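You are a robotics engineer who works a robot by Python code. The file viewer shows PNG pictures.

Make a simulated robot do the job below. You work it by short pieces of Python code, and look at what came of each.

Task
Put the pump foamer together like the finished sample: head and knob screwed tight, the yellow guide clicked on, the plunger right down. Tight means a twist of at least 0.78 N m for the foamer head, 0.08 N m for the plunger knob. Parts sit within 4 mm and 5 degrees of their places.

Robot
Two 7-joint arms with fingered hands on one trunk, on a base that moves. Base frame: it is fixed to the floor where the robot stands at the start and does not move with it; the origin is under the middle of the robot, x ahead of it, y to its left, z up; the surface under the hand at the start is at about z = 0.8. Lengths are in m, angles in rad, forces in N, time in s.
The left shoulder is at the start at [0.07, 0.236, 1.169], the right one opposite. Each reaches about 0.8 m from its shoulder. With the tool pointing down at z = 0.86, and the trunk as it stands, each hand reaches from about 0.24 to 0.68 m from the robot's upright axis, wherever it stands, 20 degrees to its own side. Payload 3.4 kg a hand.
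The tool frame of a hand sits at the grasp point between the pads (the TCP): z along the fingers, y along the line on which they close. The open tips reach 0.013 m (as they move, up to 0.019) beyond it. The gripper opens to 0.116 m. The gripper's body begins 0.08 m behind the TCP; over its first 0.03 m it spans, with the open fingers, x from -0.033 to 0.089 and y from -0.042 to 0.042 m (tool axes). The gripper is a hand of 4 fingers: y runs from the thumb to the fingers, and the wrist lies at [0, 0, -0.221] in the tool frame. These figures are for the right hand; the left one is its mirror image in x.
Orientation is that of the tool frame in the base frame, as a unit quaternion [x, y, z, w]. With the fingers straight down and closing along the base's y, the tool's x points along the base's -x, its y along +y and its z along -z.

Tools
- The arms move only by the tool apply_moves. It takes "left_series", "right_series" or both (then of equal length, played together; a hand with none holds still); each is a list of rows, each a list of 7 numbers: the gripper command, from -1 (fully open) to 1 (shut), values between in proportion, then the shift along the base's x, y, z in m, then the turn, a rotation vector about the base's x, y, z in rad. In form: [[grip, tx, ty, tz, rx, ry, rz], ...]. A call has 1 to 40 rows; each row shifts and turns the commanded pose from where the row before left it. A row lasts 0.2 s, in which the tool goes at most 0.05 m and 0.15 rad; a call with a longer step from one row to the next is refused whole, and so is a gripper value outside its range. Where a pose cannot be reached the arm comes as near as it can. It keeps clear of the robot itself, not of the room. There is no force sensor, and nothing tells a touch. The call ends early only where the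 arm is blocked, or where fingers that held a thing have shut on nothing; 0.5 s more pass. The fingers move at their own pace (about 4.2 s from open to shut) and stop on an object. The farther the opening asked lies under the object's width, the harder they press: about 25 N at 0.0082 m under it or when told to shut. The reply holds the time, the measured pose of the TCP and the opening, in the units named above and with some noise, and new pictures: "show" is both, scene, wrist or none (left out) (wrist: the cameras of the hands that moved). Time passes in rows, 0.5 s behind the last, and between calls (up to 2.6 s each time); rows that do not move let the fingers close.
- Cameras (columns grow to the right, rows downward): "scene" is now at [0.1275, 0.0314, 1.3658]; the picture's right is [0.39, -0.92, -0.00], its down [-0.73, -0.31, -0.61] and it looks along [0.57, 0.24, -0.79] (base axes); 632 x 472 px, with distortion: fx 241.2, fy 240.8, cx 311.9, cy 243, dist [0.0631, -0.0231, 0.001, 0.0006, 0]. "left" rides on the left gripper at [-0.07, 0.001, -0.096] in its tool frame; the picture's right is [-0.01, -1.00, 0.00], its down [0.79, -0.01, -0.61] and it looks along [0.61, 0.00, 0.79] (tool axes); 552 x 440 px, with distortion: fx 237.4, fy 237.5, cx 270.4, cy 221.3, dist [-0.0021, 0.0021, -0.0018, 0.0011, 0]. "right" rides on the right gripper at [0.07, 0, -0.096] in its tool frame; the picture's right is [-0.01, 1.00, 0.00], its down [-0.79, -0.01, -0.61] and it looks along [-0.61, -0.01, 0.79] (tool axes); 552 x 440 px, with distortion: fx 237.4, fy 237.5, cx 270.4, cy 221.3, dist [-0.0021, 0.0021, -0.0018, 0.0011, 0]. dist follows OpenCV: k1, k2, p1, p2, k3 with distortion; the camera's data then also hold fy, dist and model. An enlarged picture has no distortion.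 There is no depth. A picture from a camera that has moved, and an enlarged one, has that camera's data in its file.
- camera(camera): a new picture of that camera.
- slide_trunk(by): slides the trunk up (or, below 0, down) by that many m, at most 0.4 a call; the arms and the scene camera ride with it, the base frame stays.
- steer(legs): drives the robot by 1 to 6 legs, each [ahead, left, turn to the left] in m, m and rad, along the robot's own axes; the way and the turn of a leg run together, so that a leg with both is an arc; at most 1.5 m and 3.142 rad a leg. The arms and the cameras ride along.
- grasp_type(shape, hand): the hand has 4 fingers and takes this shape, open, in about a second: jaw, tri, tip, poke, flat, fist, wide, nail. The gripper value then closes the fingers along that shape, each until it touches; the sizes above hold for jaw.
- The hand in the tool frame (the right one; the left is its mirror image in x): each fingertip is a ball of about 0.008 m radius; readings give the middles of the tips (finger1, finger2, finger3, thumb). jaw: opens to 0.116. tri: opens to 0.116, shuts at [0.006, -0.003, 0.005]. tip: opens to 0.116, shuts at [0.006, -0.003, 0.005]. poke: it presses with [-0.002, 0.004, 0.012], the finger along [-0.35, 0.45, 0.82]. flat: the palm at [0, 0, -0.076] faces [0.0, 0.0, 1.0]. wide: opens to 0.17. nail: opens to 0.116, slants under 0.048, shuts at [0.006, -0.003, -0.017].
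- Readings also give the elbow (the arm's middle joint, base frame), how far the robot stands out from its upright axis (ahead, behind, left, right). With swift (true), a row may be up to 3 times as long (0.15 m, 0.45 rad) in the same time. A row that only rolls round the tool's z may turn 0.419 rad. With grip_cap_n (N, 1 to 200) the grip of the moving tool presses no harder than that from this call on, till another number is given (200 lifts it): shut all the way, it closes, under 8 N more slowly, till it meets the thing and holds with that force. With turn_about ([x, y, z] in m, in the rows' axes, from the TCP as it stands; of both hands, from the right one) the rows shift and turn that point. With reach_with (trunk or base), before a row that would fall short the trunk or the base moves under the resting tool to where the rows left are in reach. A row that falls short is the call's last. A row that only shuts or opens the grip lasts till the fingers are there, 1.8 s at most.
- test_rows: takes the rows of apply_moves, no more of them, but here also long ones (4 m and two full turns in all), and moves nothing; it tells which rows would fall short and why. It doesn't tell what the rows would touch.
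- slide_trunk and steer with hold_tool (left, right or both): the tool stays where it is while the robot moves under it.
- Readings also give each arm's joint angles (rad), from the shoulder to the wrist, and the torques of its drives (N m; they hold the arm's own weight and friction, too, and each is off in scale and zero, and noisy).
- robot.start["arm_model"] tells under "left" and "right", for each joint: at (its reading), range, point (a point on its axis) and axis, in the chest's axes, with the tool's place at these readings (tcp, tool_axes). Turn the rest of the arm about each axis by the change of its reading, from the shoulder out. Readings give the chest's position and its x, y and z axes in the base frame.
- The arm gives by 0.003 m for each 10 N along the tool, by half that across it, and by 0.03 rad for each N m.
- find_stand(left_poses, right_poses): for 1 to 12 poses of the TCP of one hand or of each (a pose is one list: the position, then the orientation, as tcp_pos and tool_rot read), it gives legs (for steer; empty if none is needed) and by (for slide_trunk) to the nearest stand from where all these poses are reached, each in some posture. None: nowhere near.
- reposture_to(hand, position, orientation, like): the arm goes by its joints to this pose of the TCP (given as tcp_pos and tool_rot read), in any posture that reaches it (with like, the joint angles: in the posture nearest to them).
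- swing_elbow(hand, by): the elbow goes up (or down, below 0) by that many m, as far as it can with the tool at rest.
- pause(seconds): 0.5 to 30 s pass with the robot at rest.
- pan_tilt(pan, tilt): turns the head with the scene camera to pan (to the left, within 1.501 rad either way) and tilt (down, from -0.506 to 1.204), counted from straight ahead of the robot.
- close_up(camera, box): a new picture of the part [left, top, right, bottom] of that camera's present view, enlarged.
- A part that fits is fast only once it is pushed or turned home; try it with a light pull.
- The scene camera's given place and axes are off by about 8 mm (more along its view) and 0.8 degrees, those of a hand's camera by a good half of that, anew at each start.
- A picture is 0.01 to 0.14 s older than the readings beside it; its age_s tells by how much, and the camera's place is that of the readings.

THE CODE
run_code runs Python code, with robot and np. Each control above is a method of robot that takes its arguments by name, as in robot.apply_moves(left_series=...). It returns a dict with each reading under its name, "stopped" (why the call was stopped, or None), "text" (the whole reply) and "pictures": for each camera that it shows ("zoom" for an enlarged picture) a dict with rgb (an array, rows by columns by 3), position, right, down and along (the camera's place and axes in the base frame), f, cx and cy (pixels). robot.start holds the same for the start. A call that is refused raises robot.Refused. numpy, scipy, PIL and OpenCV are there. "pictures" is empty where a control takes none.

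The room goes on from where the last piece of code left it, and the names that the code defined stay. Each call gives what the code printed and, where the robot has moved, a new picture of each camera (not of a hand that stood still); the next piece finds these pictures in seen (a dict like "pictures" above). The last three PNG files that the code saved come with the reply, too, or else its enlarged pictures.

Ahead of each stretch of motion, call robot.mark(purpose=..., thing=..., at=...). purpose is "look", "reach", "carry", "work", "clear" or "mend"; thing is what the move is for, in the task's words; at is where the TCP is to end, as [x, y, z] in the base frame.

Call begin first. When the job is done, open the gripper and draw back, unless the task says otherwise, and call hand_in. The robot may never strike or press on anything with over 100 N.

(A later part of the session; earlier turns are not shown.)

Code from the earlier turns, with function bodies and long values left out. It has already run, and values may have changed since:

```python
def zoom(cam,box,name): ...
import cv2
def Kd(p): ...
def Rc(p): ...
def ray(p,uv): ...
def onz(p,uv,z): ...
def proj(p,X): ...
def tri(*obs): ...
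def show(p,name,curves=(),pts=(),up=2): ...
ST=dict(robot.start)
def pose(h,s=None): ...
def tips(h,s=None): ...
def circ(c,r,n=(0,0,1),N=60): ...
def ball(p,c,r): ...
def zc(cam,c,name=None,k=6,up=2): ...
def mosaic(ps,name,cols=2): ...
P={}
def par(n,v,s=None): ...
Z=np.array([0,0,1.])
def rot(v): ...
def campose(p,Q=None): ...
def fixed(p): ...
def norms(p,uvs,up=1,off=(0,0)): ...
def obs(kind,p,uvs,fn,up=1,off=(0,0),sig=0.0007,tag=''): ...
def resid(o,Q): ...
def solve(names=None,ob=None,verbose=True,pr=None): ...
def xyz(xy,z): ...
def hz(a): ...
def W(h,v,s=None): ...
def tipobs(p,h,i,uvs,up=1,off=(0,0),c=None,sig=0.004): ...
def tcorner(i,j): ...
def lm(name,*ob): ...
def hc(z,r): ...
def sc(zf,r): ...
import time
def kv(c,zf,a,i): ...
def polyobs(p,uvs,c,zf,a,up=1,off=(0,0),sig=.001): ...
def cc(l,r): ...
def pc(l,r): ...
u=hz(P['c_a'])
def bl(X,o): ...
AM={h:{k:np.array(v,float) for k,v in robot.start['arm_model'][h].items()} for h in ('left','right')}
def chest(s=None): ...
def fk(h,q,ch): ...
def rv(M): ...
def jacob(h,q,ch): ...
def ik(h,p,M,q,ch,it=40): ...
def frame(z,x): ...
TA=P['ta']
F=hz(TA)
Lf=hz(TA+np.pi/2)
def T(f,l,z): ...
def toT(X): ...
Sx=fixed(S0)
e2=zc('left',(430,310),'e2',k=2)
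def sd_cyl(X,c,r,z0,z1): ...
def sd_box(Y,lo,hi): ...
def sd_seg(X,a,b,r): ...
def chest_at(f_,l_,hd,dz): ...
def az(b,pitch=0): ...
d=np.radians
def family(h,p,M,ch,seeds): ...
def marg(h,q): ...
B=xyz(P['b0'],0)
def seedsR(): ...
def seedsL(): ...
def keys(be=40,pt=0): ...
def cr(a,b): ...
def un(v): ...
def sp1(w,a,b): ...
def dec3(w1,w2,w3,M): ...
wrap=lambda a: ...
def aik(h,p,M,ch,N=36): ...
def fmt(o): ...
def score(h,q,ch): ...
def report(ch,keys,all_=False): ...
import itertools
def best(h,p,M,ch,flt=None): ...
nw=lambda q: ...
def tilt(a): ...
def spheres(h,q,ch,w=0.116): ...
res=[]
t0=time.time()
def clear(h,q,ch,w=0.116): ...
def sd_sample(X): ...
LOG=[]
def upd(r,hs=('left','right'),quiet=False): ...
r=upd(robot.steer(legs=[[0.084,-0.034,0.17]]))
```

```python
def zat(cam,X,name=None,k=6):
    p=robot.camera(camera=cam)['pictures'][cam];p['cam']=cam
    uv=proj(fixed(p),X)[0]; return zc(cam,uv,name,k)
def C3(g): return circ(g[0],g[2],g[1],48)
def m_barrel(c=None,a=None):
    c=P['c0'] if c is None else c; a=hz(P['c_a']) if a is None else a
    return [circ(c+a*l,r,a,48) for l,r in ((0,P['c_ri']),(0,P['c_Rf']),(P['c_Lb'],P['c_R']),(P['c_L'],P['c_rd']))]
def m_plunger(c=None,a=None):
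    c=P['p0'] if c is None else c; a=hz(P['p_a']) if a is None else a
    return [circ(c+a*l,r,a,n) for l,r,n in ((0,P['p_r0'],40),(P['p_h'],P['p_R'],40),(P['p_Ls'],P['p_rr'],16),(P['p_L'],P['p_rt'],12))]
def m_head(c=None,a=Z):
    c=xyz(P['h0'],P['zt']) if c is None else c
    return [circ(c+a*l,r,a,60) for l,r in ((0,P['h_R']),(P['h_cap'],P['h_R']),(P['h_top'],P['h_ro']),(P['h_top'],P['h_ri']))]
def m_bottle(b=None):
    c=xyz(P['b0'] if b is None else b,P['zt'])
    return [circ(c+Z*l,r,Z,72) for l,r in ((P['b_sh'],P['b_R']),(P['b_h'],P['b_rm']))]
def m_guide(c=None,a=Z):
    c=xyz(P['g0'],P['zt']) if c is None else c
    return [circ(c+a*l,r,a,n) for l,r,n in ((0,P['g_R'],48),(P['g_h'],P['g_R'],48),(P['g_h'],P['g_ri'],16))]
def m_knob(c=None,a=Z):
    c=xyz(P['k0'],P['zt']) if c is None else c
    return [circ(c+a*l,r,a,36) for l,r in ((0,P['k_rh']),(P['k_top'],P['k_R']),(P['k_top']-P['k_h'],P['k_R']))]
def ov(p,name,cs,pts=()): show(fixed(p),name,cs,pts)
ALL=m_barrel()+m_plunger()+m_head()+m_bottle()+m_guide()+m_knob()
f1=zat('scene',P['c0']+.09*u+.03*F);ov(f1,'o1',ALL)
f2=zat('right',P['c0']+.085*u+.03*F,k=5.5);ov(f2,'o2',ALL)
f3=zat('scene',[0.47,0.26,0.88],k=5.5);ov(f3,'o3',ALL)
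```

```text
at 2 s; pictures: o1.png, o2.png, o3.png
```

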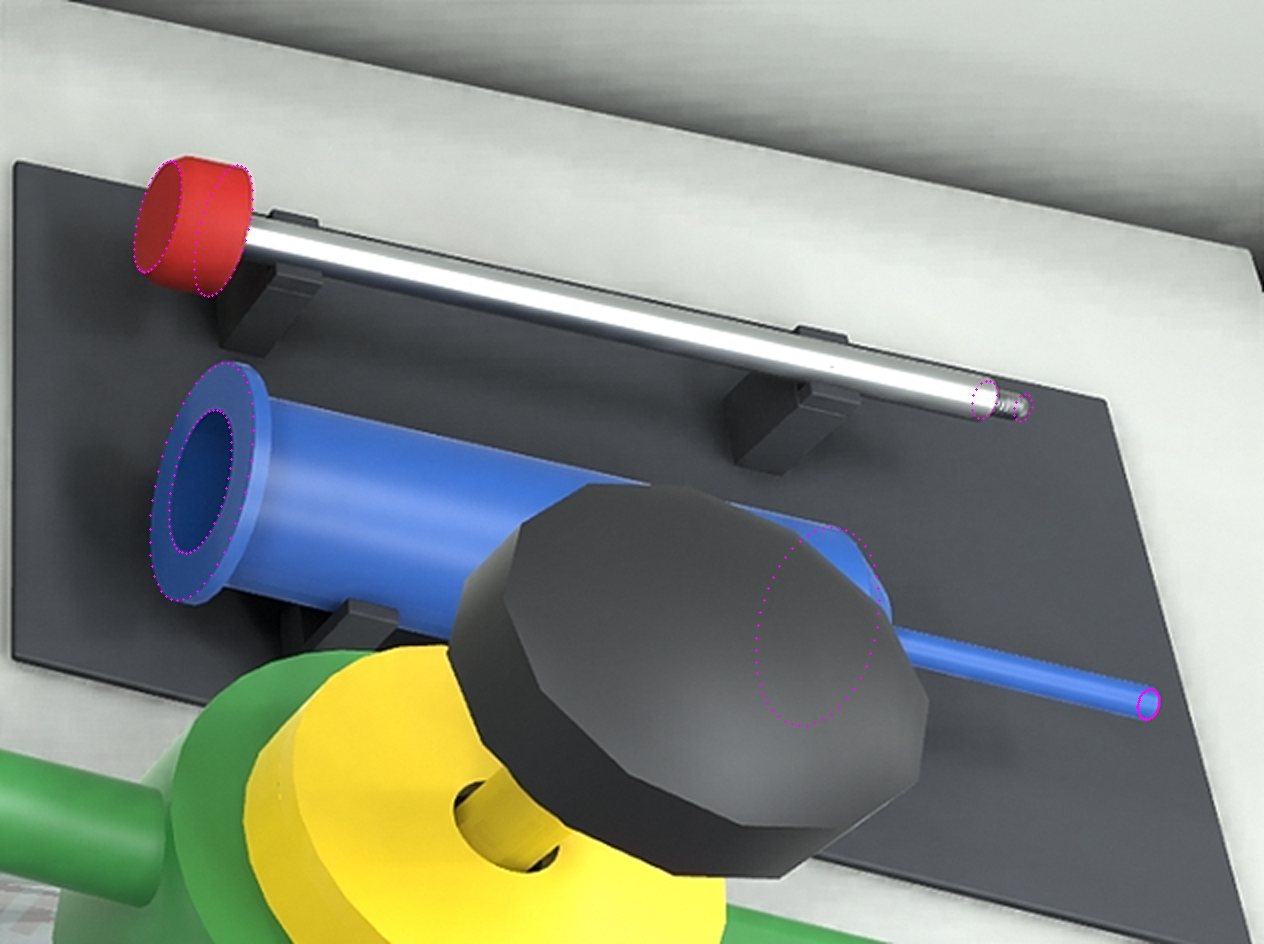

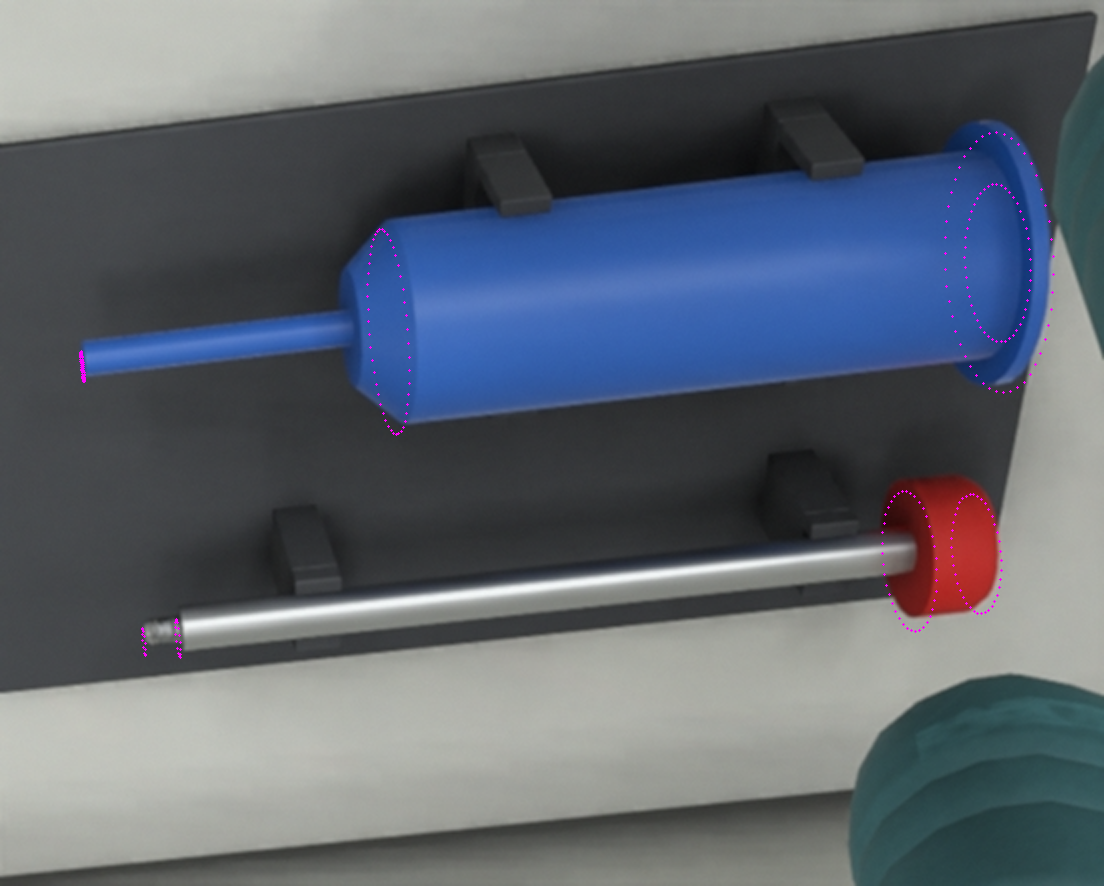

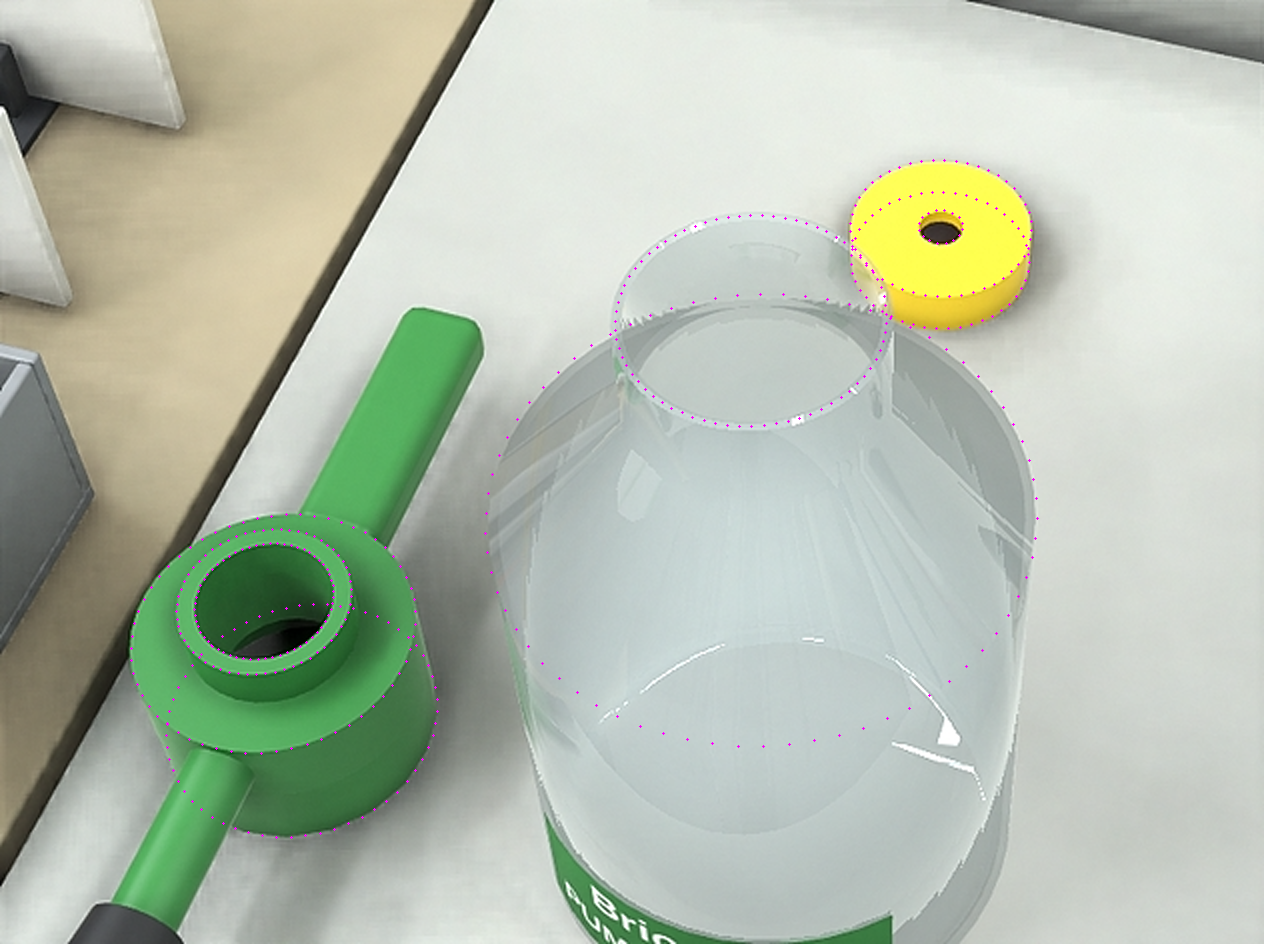

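```python
def grp(name,*ps,st=0.0005,sr=0.0012):
    if name+'_t' not in P: par(name+'_t',[0,0,0],st);par(name+'_r',[0,0,0],sr)
    for p in ps: p['grp']=name
grp('vR1',f2);grp('vS1',f1,f3,st=.0003,sr=.0006)
obs('cyl',f2,[(395,219),(620,192),(940,153),(415,422),(700,391),(980,358)],cc(None,'c_R'),2,tag='cR')
obs('circ',f2,[(392,222),(409,270),(416,330),(414,400)],cc('c_Lb','c_R'),2,sig=.001,tag='cLb')
obs('circ',f2,[(992,120),(1025,145),(1045,205),(1049,270),(1040,335),(1018,377)],cc(None,'c_Rf'),2,tag='cRf')
obs('cyl',f2,[(95,340),(330,312),(95,376),(330,349)],cc('c_L','c_rd'),2,tag='crd')
obs('pt',f2,(83,359),lambda Q:cc('c_L','c_rd')(Q)[0],2,sig=.001,tag='cL')
obs('cyl',f2,[(190,610),(500,578),(790,545),(190,650),(500,617),(790,585)],pc('p_Ls','p_rr'),2,tag='prr')
obs('pt',f2,(182,631),lambda Q:pc('p_Ls','p_rr')(Q)[0],2,sig=.001,tag='pLs')
obs('cyl',f2,[(910,479),(955,475),(920,617),(965,612)],pc('p_h','p_R'),2,tag='pR')
obs('circ',f1,[(217,410),(231,425),(230,470),(215,520),(186,553),(171,535),(171,490),(190,440)],cc(None,'c_ri'),2,tag='cri')
obs('cyl',f1,[(275,397),(450,440),(615,482),(230,586),(330,609)],cc(None,'c_R'),2,tag='cR')
obs('cyl',f1,[(905,627),(1140,685),(920,663),(1140,719)],cc('c_L','c_rd'),2,tag='crd')
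obs('circ',f1,[(171,161),(181,180),(176,220),(160,258),(145,272),(134,250),(139,210),(154,175)],pc(None,'p_r0'),2,tag='pr0')
obs('cyl',f1,[(340,233),(700,315),(960,375),(345,272),(700,354),(960,416)],pc('p_Ls','p_rr'),2,tag='prr')
def snap(p,g,rng=None,w=4,N=48,thr=12):
    q=fixed(p); C=circ(g[0],g[2],g[1],N); uv=proj(q,C); im=cv2.GaussianBlur(p['rgb'].astype(np.float32),(0,0),0.8)
    t=np.roll(uv,-1,0)-np.roll(uv,1,0); n=np.c_[t[:,1],-t[:,0]]; n/=np.linalg.norm(n,axis=1)[:,None]; cen=uv.mean(0); out=[]
    s=np.arange(-w-1,w+1.01,0.25)
    for a,b in zip(uv,n):
        an=np.degrees(np.arctan2(-(a-cen)[1],(a-cen)[0]))
        if rng and not any((an-lo)%360<=(hi-lo) for lo,hi in rng): continue
        xy=(a+np.outer(s,b)).astype(np.float32)
        if xy.min()<1 or xy[:,0].max()>im.shape[1]-2 or xy[:,1].max()>im.shape[0]-2: continue
        v=cv2.remap(im,xy[None,:,0],xy[None,:,1],cv2.INTER_CUBIC)[0]; gq=np.linalg.norm(v[8:]-v[:-8],axis=1); i=int(np.argmax(gq))
        if gq[i]>thr and 0<i<len(gq)-1: out.append(a+s[i+4]*b)
    return np.array(out)
def auto(p,fn,rng=None,w=4,sig=0.0015,tag='',N=36,thr=12):
    uv=snap(p,fn(P),rng,w,N,thr); print(tag,len(uv),end='; ')
    if len(uv): obs('circ',p,uv,fn,1,(0,0),sig,tag)
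    return uv
gtop=lambda Q:(xyz(Q['g0'],Q['zt']+Q['g_top']),Z,Q['g_R']); ktop=lambda Q:(xyz(Q['k0'],Q['zt']+Q['k_top']),Z,Q['k_R']*.977)
auto(f3,hc('h_top','h_ri'),tag='hri');auto(f3,gtop,[(0,180)],tag='g')
obs('circ',f3,[(695,227),(884,298),(853,390),(797,421),(615,320),(755,215),(740,427)],lambda Q:(xyz(Q['b0'],Q['zt']+Q['b_h']),Z,Q['b_rm']),2,sig=.001,tag='brim')
f4=zat('left',xyz(P['h0'],.85));f5=zat('left',B+.99*Z);f6=zat('right',[.6,.17,.82],k=5);grp('vL1',f4,f5);grp('vR1',f6)
auto(f4,hc('h_top','h_ri'),w=6,tag='hri')
solve(pr=['zt','c0','c_a','p0','p_a','b0','h0','right','left','scene','v'])
ALL=m_barrel()+m_plunger()+m_head()+m_bottle()+m_guide()+m_knob()
ov(f4,'o1',ALL);ov(f5,'o2',ALL);ov(f6,'o3',ALL)
for uv in [(527,207),(838,171)]: print('post',bl(onz(fixed(f2),np.array(uv)/2,0.835),P['c0']))
print('post top',bl(tri((fixed(f2),(838/2,171/2)),(fixed(f1),(373/2,611/2)))[0],P['c0']),bl(tri((fixed(f2),(317/2,586/2)),(fixed(f1),(833/2,394/2)))[0],P['p0']))
```

```text
hri 36; g 18; hri 36; scene_t [ 0.0023  0.0014 -0.0075] +- [0.0008 0.0007 0.0007]
scene_r [ 0.0028  0.0081 -0.0042] +- [0.0015 0.0013 0.001 ]
left_t [0.0078 0.002  0.0021] +- [0.0003 0.0004 0.0004]
left_r [-0.0021  0.0021 -0.0005] +- [0.0022 0.002  0.0014]
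right_t [-0.0014  0.0017 -0.0062] +- [0.0004 0.0004 0.0005]
right_r [0.0019 0.0027 0.0075] +- [0.0015 0.0021 0.0009]
zt 0.7998 +- [0.001]
h0 [0.4092 0.3238] +- [0.0006 0.0005]
b0 [0.4509 0.2099] +- [0.0004 0.0003]
c0 [ 0.6612 -0.0852  0.833 ] +- [0.0011 0.0006 0.0013]
c_a -1.2824 +- [0.0018]
p0 [ 0.7262 -0.0584  0.8336] +- [0.0014 0.0006 0.0015]
p_a -1.2812 +- [0.0022]
vR1_t [ 0.0007 -0.0001  0.0002] +- [0.0006 0.0004 0.0005]
vR1_r [ 0.0007 -0.0017 -0.0023] +- [0.0009 0.0011 0.0013]
vS1_t [ 0.  0. -0.] +- [0.0002 0.0003 0.0002]
vS1_r [ 0.0001  0.0001 -0.0001] +- [0.0004 0.0004 0.0004]
vL1_t [ 0.0004  0.0002 -0.    ] +- [0.0004 0.0004 0.0005]
vL1_r [ 0.0004 -0.0009 -0.0001] +- [0.0009 0.001  0.0012]
rms 0.5534981216291202 bad: []
post [ 0.0936 -0.0233  0.835 ]
post [ 0.0339 -0.0231  0.835 ]
post top [ 0.0332 -0.0223  0.833 ] [ 0.1407 -0.0065  0.832 ]
at 2 s; pictures: o1.png, o2.png, o3.png
```

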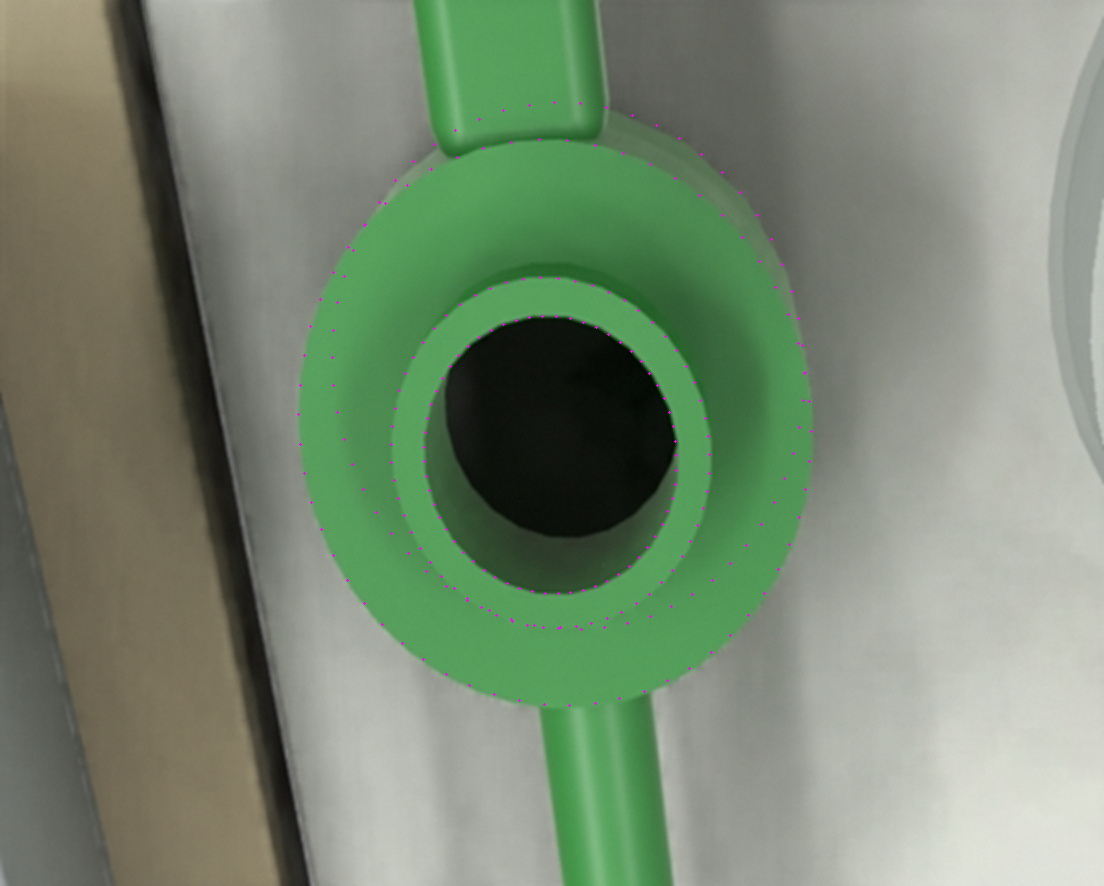

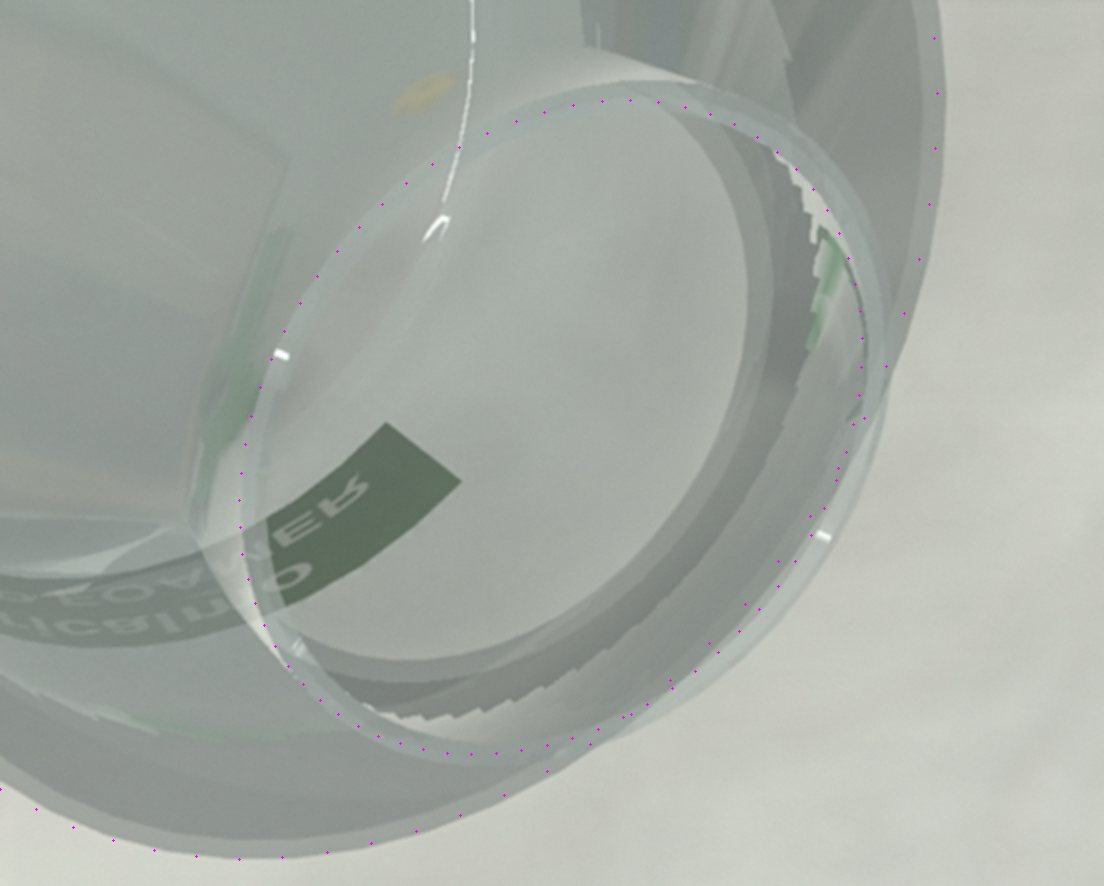

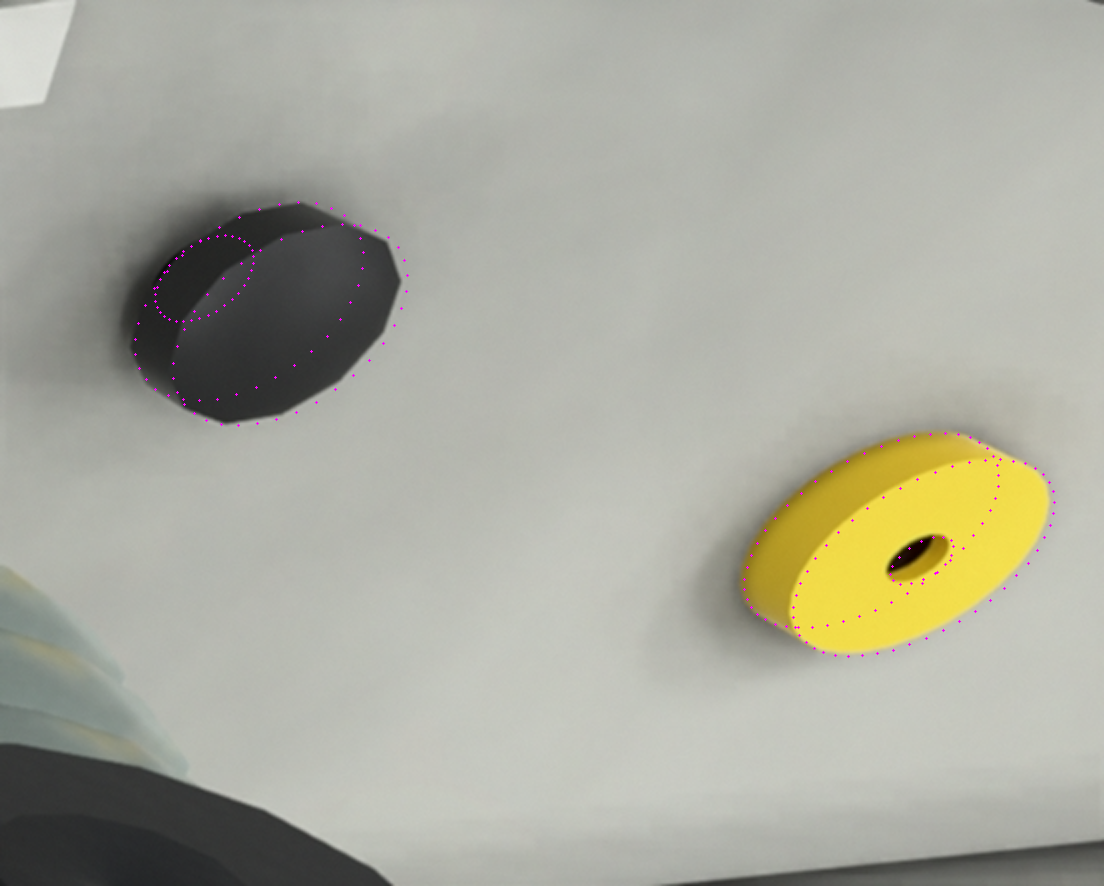

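```python
obs('circ',f5,[(281,355),(298,648),(823,537),(640,92),(876,370),(500,757),(251,510)],lambda Q:(xyz(Q['b0'],Q['zt']+Q['b_h']),Z,Q['b_rm']),2,sig=.0015,tag='brim')
obs('circ',f6,[(387,240),(401,281),(384,332),(340,382),(281,415),(225,424),(178,323),(224,271),(286,235),(346,224)],lambda Q:(xyz(Q['k0'],Q['zt']+Q['k_top']),Z,Q['k_R']),2,tag='k')
auto(f6,gtop,[(-130,20)],tag='g')
solve(pr=['zt','c0','b0','b_h','h0','g0','k0','k_','g_'])
B=xyz(P['b0'],0);zt=P['zt'];TA=P['ta'];F=hz(TA);Lf=hz(TA+np.pi/2)
ch=chest()
def lst(n,h,p,M,N=24,flt=lambda q:True):
    for q in aik(h,p,M,chest(),N):
        if flt(q) and score(h,q,chest())>-0.01: print(n,np.round(q,2),'elb',np.round(toT(fk(h,q,chest())[2][3]),2),fmt(clear(h,q,chest(),.06)))
Mb=frame(-Z,Lf);pb=P['c0']+.003*Lf+.005*Z
lst('barrel','right',pb,Mb)
lst('lift','right',pb+.2*Z,Mb)
lst('up','right',B+1.19*Z,frame(az(d(36)),Z))
lst('in','right',B+1.02*Z,frame(az(d(36)),Z))
lst('hold','right',B+.865*Z,frame(az(d(40),d(5)),Z))
```

```text
g 12; zt 0.7996 +- [0.0009]
h0 [0.4094 0.3239] +- [0.0006 0.0005]
b0 [0.4511 0.2098] +- [0.0004 0.0003]
b_h 0.1899 +- [0.0007]
g_R 0.0251 +- [0.0001]
g_h 0.0138 +- [0.0003]
g_ri 0.0061 +- [0.0002]
g0 [0.6211 0.2717] +- [0.001  0.0006]
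g_top 0.0132 +- [0.0006]
k0 [0.5901 0.0765] +- [0.0009 0.0004]
k_a -0.0 +- [0.2]
k_R 0.022 +- [0.0001]
k_top 0.0271 +- [0.0005]
k_h 0.0129 +- [0.0003]
c0 [ 0.6611 -0.0851  0.8333] +- [0.0008 0.0005 0.0009]
k_rh 0.0098 +- [0.0003]
rms 0.5567914886613693 bad: []
barrel [ 1.82  0.29 -2.41  1.23  2.14 -0.99  0.54] elb [ 0.37 -0.38  1.21] sam 0.067 tab 0.096 roo 0.120 bot 0.211 bod 0.174
barrel [ 1.82  0.29 -2.41  1.23 -1.    0.99 -2.6 ] elb [ 0.37 -0.38  1.21] sam 0.067 tab 0.096 roo 0.120 bot 0.211 bod 0.174
barrel [ 1.69  0.39 -2.16  1.23  1.89 -1.11  0.61] elb [ 0.37 -0.4   1.19] sam 0.068 tab 0.096 roo 0.120 bot 0.211 bod 0.186
barrel [ 1.69  0.39 -2.16  1.23 -1.26  1.11 -2.53] elb [ 0.37 -0.4   1.19] sam 0.068 tab 0.096 roo 0.120 bot 0.211 bod 0.186
barrel [ 1.54  0.46 -1.88  1.23  1.65 -1.25  0.65] elb [ 0.36 -0.42  1.15] sam 0.058 tab 0.096 roo 0.121 bot 0.211 bod 0.191
barrel [ 1.54  0.46 -1.88  1.23 -1.49  1.25 -2.5 ] elb [ 0.36 -0.42  1.15] sam 0.057 tab 0.096 roo 0.120 bot 0.211 bod 0.191
barrel [ 1.36  0.48 -1.59  1.23  1.44 -1.4   0.64] elb [ 0.35 -0.42  1.12] sam 0.039 tab 0.096 roo 0.121 bot 0.211 bod 0.190
barrel [ 1.36  0.48 -1.59  1.23 -1.71  1.4  -2.5 ] elb [ 0.35 -0.42  1.12] sam 0.039 tab 0.096 roo 0.120 bot 0.211 bod 0.190
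barrel [ 1.19  0.46 -1.3   1.23  1.22 -1.54  0.61] elb [ 0.35 -0.42  1.08] sam 0.019 tab 0.096 roo 0.121 bot 0.211 bod 0.181
barrel [ 1.19  0.46 -1.3   1.23 -1.92  1.54 -2.53] elb [ 0.35 -0.42  1.08] sam 0.019 tab 0.096 roo 0.120 bot 0.211 bod 0.181
barrel [ 1.03  0.4  -1.03  1.23  1.   -1.66  0.54] elb [ 0.34 -0.4   1.05] sam -0.004 tab 0.096 roo 0.121 bot 0.211 bod 0.165
barrel [ 1.03  0.4  -1.03  1.23 -2.14  1.66 -2.6 ] elb [ 0.34 -0.4   1.05] sam -0.004 tab 0.096 roo 0.120 bot 0.211 bod 0.165
lift [ 2.28  0.25 -2.5   1.25  2.49 -1.27  0.4 ] elb [ 0.33 -0.37  1.33] sam 0.110 tab 0.296 roo 0.120 bot 0.279 bod 0.144
lift [ 2.28  0.25 -2.5   1.25 -0.65  1.27 -2.74] elb [ 0.33 -0.37  1.33] sam 0.110 tab 0.296 roo 0.120 bot 0.279 bod 0.144
lift [ 2.16  0.36 -2.26  1.25  2.25 -1.38  0.51] elb [ 0.34 -0.39  1.3 ] sam 0.110 tab 0.296 roo 0.120 bot 0.279 bod 0.161
lift [ 2.16  0.36 -2.26  1.25 -0.9   1.38 -2.63] elb [ 0.34 -0.39  1.3 ] sam 0.110 tab 0.296 roo 0.120 bot 0.279 bod 0.161
lift [ 2.01  0.45 -2.    1.25  2.02 -1.5   0.59] elb [ 0.34 -0.41  1.27] sam 0.110 tab 0.296 roo 0.120 bot 0.279 bod 0.177
lift [ 2.01  0.45 -2.    1.25 -1.12  1.5  -2.55] elb [ 0.34 -0.41  1.27] sam 0.110 tab 0.296 roo 0.120 bot 0.279 bod 0.177
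lift [ 1.84  0.49 -1.71  1.25  1.8  -1.64  0.64] elb [ 0.35 -0.42  1.23] sam 0.110 tab 0.296 roo 0.120 bot 0.279 bod 0.189
lift [ 1.84  0.49 -1.71  1.25 -1.34  1.64 -2.5 ] elb [ 0.35 -0.42  1.23] sam 0.110 tab 0.296 roo 0.120 bot 0.279 bod 0.189
lift [ 1.66  0.49 -1.42  1.25  1.58 -1.78  0.66] elb [ 0.36 -0.42  1.2 ] sam 0.110 tab 0.296 roo 0.121 bot 0.279 bod 0.194
lift [ 1.66  0.49 -1.42  1.25 -1.56  1.78 -2.49] elb [ 0.36 -0.42  1.2 ] sam 0.110 tab 0.296 roo 0.120 bot 0.279 bod 0.194
lift [ 1.49  0.44 -1.13  1.25  1.36 -1.93  0.64] elb [ 0.36 -0.42  1.16] sam 0.110 tab 0.295 roo 0.121 bot 0.279 bod 0.191
lift [ 1.49  0.44 -1.13  1.25 -1.78  1.93 -2.5 ] elb [ 0.36 -0.42  1.16] sam 0.110 tab 0.295 roo 0.120 bot 0.279 bod 0.191
up [ 2.67 -0.06 -2.08  2.23  0.29 -1.08 -2.1 ] elb [ 0.26 -0.27  1.4 ] sam 0.157 tab 0.330 roo 0.262 bot 0.148 bod 0.015
up [ 2.67 -0.06 -2.08  2.23 -2.85  1.08  1.04] elb [ 0.26 -0.27  1.4 ] sam 0.157 tab 0.330 roo 0.262 bot 0.148 bod 0.015
up [ 2.45  0.05 -1.99  2.23  0.26 -1.14 -2.34] elb [ 0.3  -0.3   1.37] sam 0.150 tab 0.330 roo 0.262 bot 0.148 bod 0.041
up [ 2.22  0.13 -1.87  2.23  0.22 -1.19 -2.58] elb [ 0.34 -0.33  1.33] sam 0.135 tab 0.330 roo 0.262 bot 0.148 bod 0.055
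up [ 1.98  0.19 -1.74  2.23  0.17 -1.24 -2.81] elb [ 0.37 -0.35  1.27] sam 0.111 tab 0.330 roo 0.262 bot 0.148 bod 0.055
up [ 1.48  0.2  -1.45  2.23  0.04 -1.28  3.  ] elb [ 0.39 -0.35  1.15] sam 0.040 tab 0.284 roo 0.212 bot 0.148 bod 0.055
up [ 1.24  0.16 -1.31  2.23 -0.03 -1.28  2.77] elb [ 0.38 -0.34  1.09] sam 0.006 tab 0.223 roo 0.220 bot 0.148 bod 0.055
up [ 1.01  0.08 -1.19  2.23 -0.1  -1.27  2.53] elb [ 0.35 -0.31  1.03] sam -0.008 tab 0.167 roo 0.251 bot 0.148 bod 0.055
up [ 0.79 -0.02 -1.09  2.23 -0.16 -1.24  2.3 ] elb [ 0.32 -0.28  0.99] sam 0.008 tab 0.122 roo 0.263 bot 0.148 bod 0.055
up [ 0.57 -0.15 -1.01  2.23 -0.22 -1.2   2.07] elb [ 0.28 -0.25  0.95] sam 0.020 tab 0.099 roo 0.263 bot 0.148 bod 0.037
up [ 0.37 -0.28 -0.96  2.23 -0.26 -1.14  1.83] elb [ 0.23 -0.21  0.94] sam 0.063 tab 0.107 roo 0.263 bot 0.148 bod -0.001
in [ 2.02 -0.26 -2.31  2.09 -0.09 -1.47 -2.19] elb [ 0.37 -0.23  1.26] sam 0.055 tab 0.160 roo 0.201 bot 0.033 bod 0.055
in [ 1.84 -0.1  -2.23  2.09 -0.22 -1.44 -2.41] elb [ 0.39 -0.27  1.22] sam 0.024 tab 0.160 roo 0.201 bot 0.033 bod 0.055
in [ 1.64  0.03 -2.12  2.09 -0.33 -1.38 -2.62] elb [ 0.39 -0.31  1.17] sam -0.003 tab 0.160 roo 0.201 bot 0.033 bod 0.055
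in [ 1.64  0.03 -2.12  2.09  2.81  1.38  0.52] elb [ 0.39 -0.31  1.17] sam -0.003 tab 0.160 roo 0.201 bot 0.033 bod 0.055
in [ 1.21  0.22 -1.84  2.09  2.62  1.2   0.12] elb [ 0.36 -0.35  1.07] sam -0.007 tab 0.160 roo 0.201 bot 0.033 bod 0.055
in [ 0.97  0.26 -1.66  2.09  2.56  1.09 -0.08] elb [ 0.33 -0.36  1.01] sam 0.008 tab 0.149 roo 0.201 bot 0.033 bod 0.055
in [ 0.73  0.26 -1.49  2.09 -0.63 -0.96  2.85] elb [ 0.29 -0.36  0.97] sam 0.024 tab 0.110 roo 0.201 bot 0.033 bod 0.055
in [ 0.73  0.26 -1.49  2.09  2.51  0.96 -0.29] elb [ 0.29 -0.36  0.97] sam 0.024 tab 0.110 roo 0.201 bot 0.033 bod 0.055
in [ 0.49  0.22 -1.31  2.09 -0.64 -0.84  2.63] elb [ 0.25 -0.34  0.93] sam 0.038 tab 0.096 roo 0.201 bot 0.033 bod 0.034
in [ 0.49  0.22 -1.31  2.09  2.5   0.84 -0.51] elb [ 0.25 -0.34  0.93] sam 0.038 tab 0.096 roo 0.201 bot 0.033 bod 0.034
in [ 0.26  0.15 -1.16  2.09 -0.61 -0.71  2.38] elb [ 0.2  -0.32  0.91] sam 0.058 tab 0.113 roo 0.201 bot 0.033 bod 0.015
in [ 0.26  0.15 -1.16  2.09  2.53  0.71 -0.76] elb [ 0.2  -0.32  0.91] sam 0.058 tab 0.113 roo 0.201 bot 0.033 bod 0.015
in [ 0.05  0.04 -1.02  2.09 -0.52 -0.59  2.08] elb [ 0.15 -0.28  0.9 ] sam 0.058 tab 0.139 roo 0.201 bot 0.033 bod 0.001
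in [ 0.05  0.04 -1.02  2.09  2.63  0.59 -1.06] elb [ 0.15 -0.28  0.9 ] sam 0.058 tab 0.139 roo 0.201 bot 0.033 bod 0.001
hold [ 0.77  0.27 -1.78  1.74 -0.93 -0.84 -2.93] elb [ 0.3  -0.36  0.97] sam 0.004 tab 0.013 roo 0.154 bot 0.002 bod 0.079
hold [ 0.77  0.27 -1.78  1.74  2.21  0.84  0.21] elb [ 0.3  -0.36  0.97] sam 0.004 tab 0.013 roo 0.154 bot 0.002 bod 0.079
hold [ 0.55  0.29 -1.56  1.74  2.14  0.68  0.06] elb [ 0.25 -0.36  0.94] sam 0.021 tab 0.013 roo 0.154 bot 0.002 bod 0.067
hold [ 0.34  0.27 -1.35  1.74  2.11  0.52 -0.12] elb [ 0.21 -0.35  0.92] sam 0.041 tab 0.013 roo 0.153 bot 0.002 bod 0.058
hold [ 0.14  0.2  -1.14  1.74 -1.   -0.36  2.79] elb [ 0.16 -0.33  0.9 ] sam 0.056 tab 0.013 roo 0.154 bot 0.002 bod 0.054
hold [ 0.14  0.2  -1.14  1.74  2.14  0.36 -0.35] elb [ 0.16 -0.33  0.9 ] sam 0.056 tab 0.013 roo 0.153 bot 0.002 bod 0.054
hold [-0.05  0.1  -0.95  1.74 -0.76 -0.21  2.35] elb [ 0.12 -0.3   0.89] sam 0.068 tab 0.013 roo 0.154 bot 0.002 bod 0.053
hold [-0.05  0.1  -0.95  1.74  2.38  0.21 -0.79] elb [ 0.12 -0.3   0.89] sam 0.068 tab 0.013 roo 0.153 bot 0.002 bod 0.053
hold [-0.21 -0.04 -0.79  1.74  0.14 -0.14  1.26] elb [ 0.08 -0.26  0.9 ] sam 0.075 tab 0.013 roo 0.154 bot 0.002 bod 0.045
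hold [-0.35 -0.19 -0.65  1.74  0.85 -0.24  0.35] elb [ 0.06 -0.22  0.91] sam 0.076 tab 0.013 roo 0.154 bot 0.002 bod 0.022
hold [-0.35 -0.19 -0.65  1.74 -2.29  0.24 -2.79] elb [ 0.06 -0.22  0.91] sam 0.077 tab 0.013 roo 0.154 bot 0.002 bod 0.022
hold [-0.47 -0.37 -0.52  1.74  1.02 -0.4  -0.01] elb [ 0.04 -0.17  0.93] sam 0.076 tab 0.013 roo 0.153 bot 0.002 bod -0.001
at 2 s; pictures: none, as the robot has not moved
```

```python
u=hz(P['c_a'])
hi_=lambda q:q[0]>1.55 and abs(q[4])<2
GP=np.array([-.019,0,.005])
for g in (10,18):
    Mb=frame(-Z*np.cos(d(g))+u*np.sin(d(g)),Lf);pb=P['c0']+.016*u-Mb@GP
    lst('barrel%d'%g,'right',pb,Mb,flt=hi_)
    for b in (36,48):
        Mi=frame(az(d(b),d(g)),Z)
        lst(' in%d'%b,'right',B+1.001*Z-Mi@GP,Mi,flt=hi_)
for b in (36,48): lst('plin%d'%b,'right',B+1.065*Z-.005*az(d(b)),frame(az(d(b)),Z),flt=hi_)
lst('screw','right',B+1.0*Z,frame(-Z,F),flt=hi_)
lst('knobscrew','right',B+1.13*Z,frame(-Z,F),flt=hi_)
lst('knob','right',xyz(P['k0'],.825),frame(-Z,F),flt=hi_)
lst('Lhold','left',B+.865*Z,frame(az(d(-25),d(5)),-Z))
```

```text
barrel10 [ 1.8   0.19 -2.4   1.19  2.   -1.08  0.69] elb [ 0.38 -0.36  1.21] sam 0.047 tab 0.091 roo 0.120 bot 0.193 bod 0.165
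barrel10 [ 1.8   0.19 -2.4   1.19 -1.14  1.08 -2.45] elb [ 0.38 -0.36  1.21] sam 0.047 tab 0.091 roo 0.120 bot 0.193 bod 0.165
barrel10 [ 1.68  0.29 -2.16  1.19  1.76 -1.22  0.73] elb [ 0.38 -0.38  1.18] sam 0.046 tab 0.091 roo 0.120 bot 0.193 bod 0.176
barrel10 [ 1.68  0.29 -2.16  1.19 -1.38  1.22 -2.41] elb [ 0.38 -0.38  1.18] sam 0.046 tab 0.091 roo 0.120 bot 0.193 bod 0.176
 in36 [ 2.37 -0.39 -2.3   2.15  0.18 -1.24 -1.96] elb [ 0.31 -0.19  1.33] sam 0.067 tab 0.177 roo 0.204 bot 0.041 bod 0.038
 in36 [ 2.18 -0.23 -2.25  2.15  0.11 -1.27 -2.19] elb [ 0.35 -0.23  1.3 ] sam 0.067 tab 0.177 roo 0.204 bot 0.041 bod 0.056
 in36 [ 1.99 -0.09 -2.17  2.15  0.03 -1.28 -2.41] elb [ 0.37 -0.27  1.26] sam 0.055 tab 0.177 roo 0.204 bot 0.041 bod 0.056
 in36 [ 1.78  0.04 -2.07  2.15 -0.05 -1.28 -2.64] elb [ 0.39 -0.31  1.21] sam 0.026 tab 0.177 roo 0.204 bot 0.041 bod 0.056
 in36 [ 1.56  0.14 -1.94  2.15 -0.13 -1.26 -2.87] elb [ 0.39 -0.34  1.16] sam -0.000 tab 0.177 roo 0.204 bot 0.041 bod 0.056
 in48 [ 2.33 -0.26 -2.4   2.16 -0.19 -1.12 -1.9 ] elb [ 0.33 -0.23  1.33] sam 0.034 tab 0.177 roo 0.208 bot 0.041 bod 0.064
 in48 [ 2.16 -0.09 -2.33  2.16 -0.22 -1.08 -2.14] elb [ 0.36 -0.27  1.3 ] sam 0.034 tab 0.177 roo 0.208 bot 0.041 bod 0.091
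 in48 [ 1.97  0.06 -2.23  2.16 -0.24 -1.03 -2.39] elb [ 0.38 -0.32  1.26] sam 0.028 tab 0.177 roo 0.208 bot 0.041 bod 0.091
 in48 [ 1.77  0.2  -2.1   2.16 -0.24 -0.97 -2.64] elb [ 0.38 -0.35  1.21] sam 0.006 tab 0.177 roo 0.208 bot 0.041 bod 0.091
barrel18 [ 1.76  0.11 -2.39  1.14  1.9  -1.18  0.77] elb [ 0.39 -0.33  1.2 ] sam 0.028 tab 0.085 roo 0.120 bot 0.182 bod 0.159
barrel18 [ 1.76  0.11 -2.39  1.14 -1.24  1.18 -2.37] elb [ 0.39 -0.33  1.2 ] sam 0.028 tab 0.085 roo 0.120 bot 0.182 bod 0.159
barrel18 [ 1.65  0.21 -2.16  1.14  1.66 -1.31  0.8 ] elb [ 0.38 -0.36  1.17] sam 0.026 tab 0.085 roo 0.120 bot 0.182 bod 0.168
barrel18 [ 1.65  0.21 -2.16  1.14 -1.48  1.31 -2.34] elb [ 0.38 -0.36  1.17] sam 0.026 tab 0.085 roo 0.120 bot 0.182 bod 0.168
 in36 [ 2.49 -0.36 -2.25  2.14  0.28 -1.01 -1.96] elb [ 0.29 -0.19  1.36] sam 0.078 tab 0.191 roo 0.204 bot 0.045 bod 0.019
 in36 [ 2.29 -0.21 -2.2   2.14  0.27 -1.07 -2.21] elb [ 0.33 -0.24  1.33] sam 0.078 tab 0.191 roo 0.204 bot 0.045 bod 0.062
 in36 [ 2.09 -0.08 -2.13  2.14  0.23 -1.12 -2.45] elb [ 0.36 -0.27  1.29] sam 0.077 tab 0.190 roo 0.204 bot 0.045 bod 0.064
 in36 [ 1.89  0.04 -2.02  2.14  0.19 -1.17 -2.68] elb [ 0.38 -0.31  1.24] sam 0.051 tab 0.190 roo 0.204 bot 0.045 bod 0.064
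 in36 [ 1.66  0.13 -1.9   2.14  0.13 -1.2  -2.92] elb [ 0.39 -0.33  1.19] sam 0.021 tab 0.190 roo 0.204 bot 0.045 bod 0.064
 in48 [ 2.44 -0.25 -2.36  2.15 -0.1  -0.9  -1.88] elb [ 0.31 -0.23  1.35] sam 0.051 tab 0.191 roo 0.208 bot 0.045 bod 0.046
 in48 [ 2.26 -0.09 -2.29  2.15 -0.06 -0.88 -2.16] elb [ 0.34 -0.27  1.33] sam 0.051 tab 0.191 roo 0.208 bot 0.045 bod 0.085
 in48 [ 2.08  0.06 -2.19  2.15 -0.02 -0.87 -2.44] elb [ 0.36 -0.31  1.29] sam 0.048 tab 0.190 roo 0.208 bot 0.045 bod 0.097
 in48 [ 1.87  0.18 -2.05  2.15  0.02 -0.87 -2.73] elb [ 0.38 -0.35  1.24] sam 0.030 tab 0.190 roo 0.208 bot 0.045 bod 0.097
plin36 [ 2.4  -0.37 -2.28  2.18  0.12 -1.41 -1.94] elb [ 0.31 -0.19  1.34] sam 0.073 tab 0.205 roo 0.235 bot 0.052 bod 0.034
plin36 [ 2.21 -0.22 -2.24  2.18  0.02 -1.42 -2.16] elb [ 0.35 -0.24  1.31] sam 0.073 tab 0.205 roo 0.235 bot 0.052 bod 0.051
plin36 [ 2.01 -0.08 -2.16  2.18 -0.09 -1.41 -2.38] elb [ 0.37 -0.28  1.27] sam 0.059 tab 0.205 roo 0.235 bot 0.052 bod 0.051
plin36 [ 1.8   0.05 -2.06  2.18 -0.19 -1.38 -2.61] elb [ 0.39 -0.31  1.22] sam 0.032 tab 0.205 roo 0.235 bot 0.052 bod 0.051
plin36 [ 1.58  0.15 -1.94  2.18 -0.28 -1.33 -2.83] elb [ 0.39 -0.34  1.16] sam 0.005 tab 0.205 roo 0.224 bot 0.052 bod 0.051
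plin48 [ 2.35 -0.25 -2.4   2.19 -0.24 -1.29 -1.87] elb [ 0.33 -0.23  1.34] sam 0.041 tab 0.205 roo 0.238 bot 0.053 bod 0.062
plin48 [ 2.18 -0.07 -2.32  2.19 -0.31 -1.23 -2.1 ] elb [ 0.35 -0.28  1.31] sam 0.041 tab 0.205 roo 0.238 bot 0.052 bod 0.087
plin48 [ 2.    0.08 -2.22  2.19 -0.37 -1.16 -2.32] elb [ 0.37 -0.32  1.27] sam 0.031 tab 0.205 roo 0.238 bot 0.052 bod 0.087
plin48 [ 1.79  0.22 -2.09  2.19 -0.41 -1.07 -2.55] elb [ 0.38 -0.36  1.22] sam 0.012 tab 0.205 roo 0.233 bot 0.052 bod 0.087
plin48 [ 1.57  0.32 -1.93  2.19 -0.42 -0.98 -2.79] elb [ 0.38 -0.38  1.16] sam -0.004 tab 0.205 roo 0.195 bot 0.052 bod 0.087
screw [ 1.98 -0.36 -1.88  1.07 -1.01  1.39 -0.37] elb [ 0.36 -0.2   1.26] sam 0.119 tab 0.258 roo 0.194 bot 0.065 bod 0.084
screw [ 1.84 -0.32 -1.7   1.07  1.9  -1.51  2.82] elb [ 0.37 -0.21  1.23] sam 0.089 tab 0.258 roo 0.194 bot 0.065 bod 0.099
screw [ 1.84 -0.32 -1.7   1.07 -1.24  1.51 -0.32] elb [ 0.37 -0.21  1.23] sam 0.089 tab 0.258 roo 0.194 bot 0.065 bod 0.099
screw [ 1.69 -0.32 -1.53  1.07  1.67 -1.63  2.85] elb [ 0.38 -0.21  1.2 ] sam 0.057 tab 0.258 roo 0.194 bot 0.065 bod 0.113
screw [ 1.69 -0.32 -1.53  1.07 -1.47  1.63 -0.29] elb [ 0.38 -0.21  1.2 ] sam 0.057 tab 0.258 roo 0.194 bot 0.065 bod 0.113
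knob [ 1.78 -0.15 -2.42  1.08 -0.86  0.97 -0.78] elb [ 0.39 -0.26  1.2 ] sam 0.015 tab 0.083 roo 0.104 bot 0.095 bod 0.135
knob [ 1.67 -0.05 -2.21  1.08 -1.13  1.08 -0.7 ] elb [ 0.39 -0.29  1.18] sam 0.003 tab 0.083 roo 0.104 bot 0.095 bod 0.144
Lhold [-0.79  0.07 -0.02  2.22  1.81 -0.27 -0.23] elb [0.   0.22 0.96] sam 0.176 tab 0.013 roo 0.047 bot 0.002 bod 0.040
Lhold [-0.79  0.07 -0.02  2.22 -1.33  0.27  2.91] elb [0.   0.22 0.96] sam 0.176 tab 0.013 roo 0.047 bot 0.002 bod 0.040
Lhold [-0.77  0.31 -0.12  2.22  2.8  -0.09 -1.1 ] elb [0.02 0.28 0.96] sam 0.176 tab 0.013 roo 0.028 bot 0.002 bod 0.088
Lhold [-0.77  0.31 -0.12  2.22 -0.34  0.09  2.04] elb [0.02 0.28 0.96] sam 0.176 tab 0.013 roo 0.028 bot 0.002 bod 0.088
Lhold [-0.73  0.55 -0.23  2.22 -1.91 -0.22 -2.54] elb [0.05 0.33 0.97] sam 0.176 tab 0.013 roo 0.015 bot 0.002 bod 0.096
Lhold [-0.73  0.55 -0.23  2.22  1.23  0.22  0.6 ] elb [0.05 0.33 0.97] sam 0.176 tab 0.013 roo 0.015 bot 0.002 bod 0.095
Lhold [-0.63  0.79 -0.39  2.22 -1.64 -0.44 -2.68] elb [0.09 0.37 0.99] sam 0.176 tab 0.013 roo 0.014 bot 0.002 bod 0.099
Lhold [-0.63  0.79 -0.39  2.22  1.5   0.44  0.46] elb [0.09 0.37 0.99] sam 0.176 tab 0.013 roo 0.014 bot 0.002 bod 0.099
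Lhold [-0.44  1.   -0.63  2.22 -1.5  -0.66 -2.68] elb [0.15 0.4  1.01] sam 0.176 tab 0.013 roo 0.016 bot 0.002 bod 0.102
Lhold [-0.44  1.   -0.63  2.22  1.64  0.66  0.46] elb [0.15 0.4  1.01] sam 0.176 tab 0.013 roo 0.016 bot 0.002 bod 0.102
Lhold [ 2.7   2.14  2.51  2.22 -1.5  -0.66 -2.68] elb [0.15 0.4  1.01] sam 0.176 tab 0.013 roo 0.016 bot 0.002 bod 0.102
Lhold [2.7  2.14 2.51 2.22 1.64 0.66 0.46] elb [0.15 0.4  1.01] sam 0.176 tab 0.013 roo 0.016 bot 0.002 bod 0.102
Lhold [-0.05  1.16 -1.08  2.22 -1.39 -0.88 -2.64] elb [0.2  0.42 1.04] sam 0.176 tab 0.013 roo 0.020 bot 0.002 bod 0.104
Lhold [-0.05  1.16 -1.08  2.22  1.75  0.88  0.5 ] elb [0.2  0.42 1.04] sam 0.176 tab 0.013 roo 0.020 bot 0.002 bod 0.104
Lhold [ 0.59  1.2  -1.77  2.22 -1.29 -1.1  -2.58] elb [0.26 0.41 1.06] sam 0.176 tab 0.013 roo 0.026 bot 0.001 bod 0.104
Lhold [ 0.59  1.2  -1.77  2.22  1.85  1.1   0.56] elb [0.26 0.41 1.06] sam 0.176 tab 0.013 roo 0.026 bot 0.002 bod 0.104
Lhold [ 1.11  1.08 -2.34  2.22 -1.18 -1.31 -2.5 ] elb [0.32 0.39 1.09] sam 0.176 tab 0.013 roo 0.035 bot 0.001 bod 0.104
Lhold [ 1.11  1.08 -2.34  2.22  1.96  1.31  0.64] elb [0.32 0.39 1.09] sam 0.176 tab 0.013 roo 0.035 bot 0.002 bod 0.104
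at 2 s; pictures: none, as the robot has not moved
```

```python
def best2(h,p,M,ch):
    b=-1
    for q in aik(h,p,M,ch,24):
        if abs(q[4])>2.3 or q[2]>0 or q[1]>1.57 or (q[5]<0 and abs(q[4])>1.7): continue
        lo,hi=AM[h]['range'].T
        if np.minimum(q-lo,hi-q)[:6].min()<0.15 or q[3]<0.85: continue
        o=clear(h,q,ch,.06); b=max(b,min(o['sample'],o['body']+.02))
    return b
g=d(10);Mb=frame(-Z*np.cos(g)+u*np.sin(g),Lf);pb=P['c0']+.016*u-Mb@GP
def evalst(ch):
    o={}
    o['barrel']=(best2('right',pb,Mb,ch),0)
    o['plung']=max((best2('right',P['p0']-.142*Lf,frame(tilt(d(a)),-Lf),ch),a) for a in (0,20))
    o['in']=max((min(best2('right',B+z*Z,frame(az(d(b),g),Z),ch) for z in (1.02,1.19)),b) for b in (34,42))
    o['screw']=(min(best2('right',B+z*Z,frame(-Z,F),ch) for z in (1.,1.12)),0)
    o['knobR']=(best2('right',xyz(P['k0'],.825),frame(-Z,F),ch),0)
    o['guide']=(best2('left',xyz(P['g0'],.814),frame(-Z,Lf),ch),0)
    o['Lhold']=(best2('left',B+.865*Z,frame(az(d(-25),d(5)),-Z),ch),0)
    return o
pr_=lambda st,o:print(np.round(st,2),' '.join('%s %.3f(%d)'%(k,*v) for k,v in o.items()))
for dz in (0,.05,.1): pr_([dz],evalst((chest()[0]+dz*Z,chest()[1])))
res=[];t0=time.time()
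for st in itertools.product((0.075,0.1,0.125,.15),(-0.1,-0.05,0.0),(0.17,.27,.37),(0.0,0.06,.12,.18)):
    o=evalst(chest_at(*st));res.append((min(v[0] for v in o.values()),st,o))
res.sort(key=lambda a:-a[0])
for s,st,o in res[:10]: pr_(st,o)
print(time.time()-t0)
```

```text
[0] barrel 0.047(0) plung 0.098(20) in 0.060(34) screw -1.000(0) knobR 0.003(0) guide 0.211(0) Lhold 0.124(0)
[0.05] barrel 0.049(0) plung 0.100(20) in 0.057(34) screw -1.000(0) knobR 0.019(0) guide 0.201(0) Lhold 0.155(0)
[0.1] barrel 0.047(0) plung 0.102(20) in 0.056(34) screw -1.000(0) knobR -1.000(0) guide -1.000(0) Lhold 0.176(0)
[ 0.1  -0.05  0.27  0.06] barrel 0.071(0) plung 0.118(20) in 0.050(34) screw 0.133(0) knobR 0.046(0) guide 0.187(0) Lhold 0.150(0)
[ 0.12 -0.1   0.37  0.  ] barrel 0.077(0) plung 0.143(0) in 0.039(42) screw 0.097(0) knobR 0.053(0) guide 0.202(0) Lhold 0.131(0)
[ 0.12 -0.1   0.37  0.06] barrel 0.077(0) plung 0.167(0) in 0.032(42) screw 0.130(0) knobR 0.057(0) guide 0.189(0) Lhold 0.166(0)
[ 0.1  -0.05  0.27  0.  ] barrel 0.066(0) plung 0.112(0) in 0.050(42) screw 0.106(0) knobR 0.027(0) guide 0.200(0) Lhold 0.113(0)
[ 0.12 -0.05  0.27  0.12] barrel 0.077(0) plung 0.125(20) in 0.025(34) screw 0.133(0) knobR 0.061(0) guide 0.178(0) Lhold 0.176(0)
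[ 0.12 -0.05  0.27  0.  ] barrel 0.076(0) plung 0.130(0) in 0.022(34) screw 0.103(0) knobR 0.041(0) guide 0.209(0) Lhold 0.107(0)
[ 0.15 -0.1   0.37  0.12] barrel 0.077(0) plung 0.180(0) in 0.021(42) screw 0.133(0) knobR 0.081(0) guide 0.181(0) Lhold 0.176(0)
[ 0.15 -0.05  0.17  0.18] barrel 0.077(0) plung 0.128(20) in 0.021(42) screw 0.073(0) knobR 0.056(0) guide 0.185(0) Lhold 0.176(0)
[0.08 0.   0.17 0.  ] barrel 0.037(0) plung 0.081(20) in 0.070(34) screw 0.118(0) knobR 0.020(0) guide 0.196(0) Lhold 0.102(0)
[ 0.15 -0.1   0.37  0.  ] barrel 0.077(0) plung 0.143(0) in 0.018(42) screw 0.093(0) knobR 0.067(0) guide 0.211(0) Lhold 0.125(0)
11.053315162658691
at 2 s; pictures: none, as the robot has not moved
```

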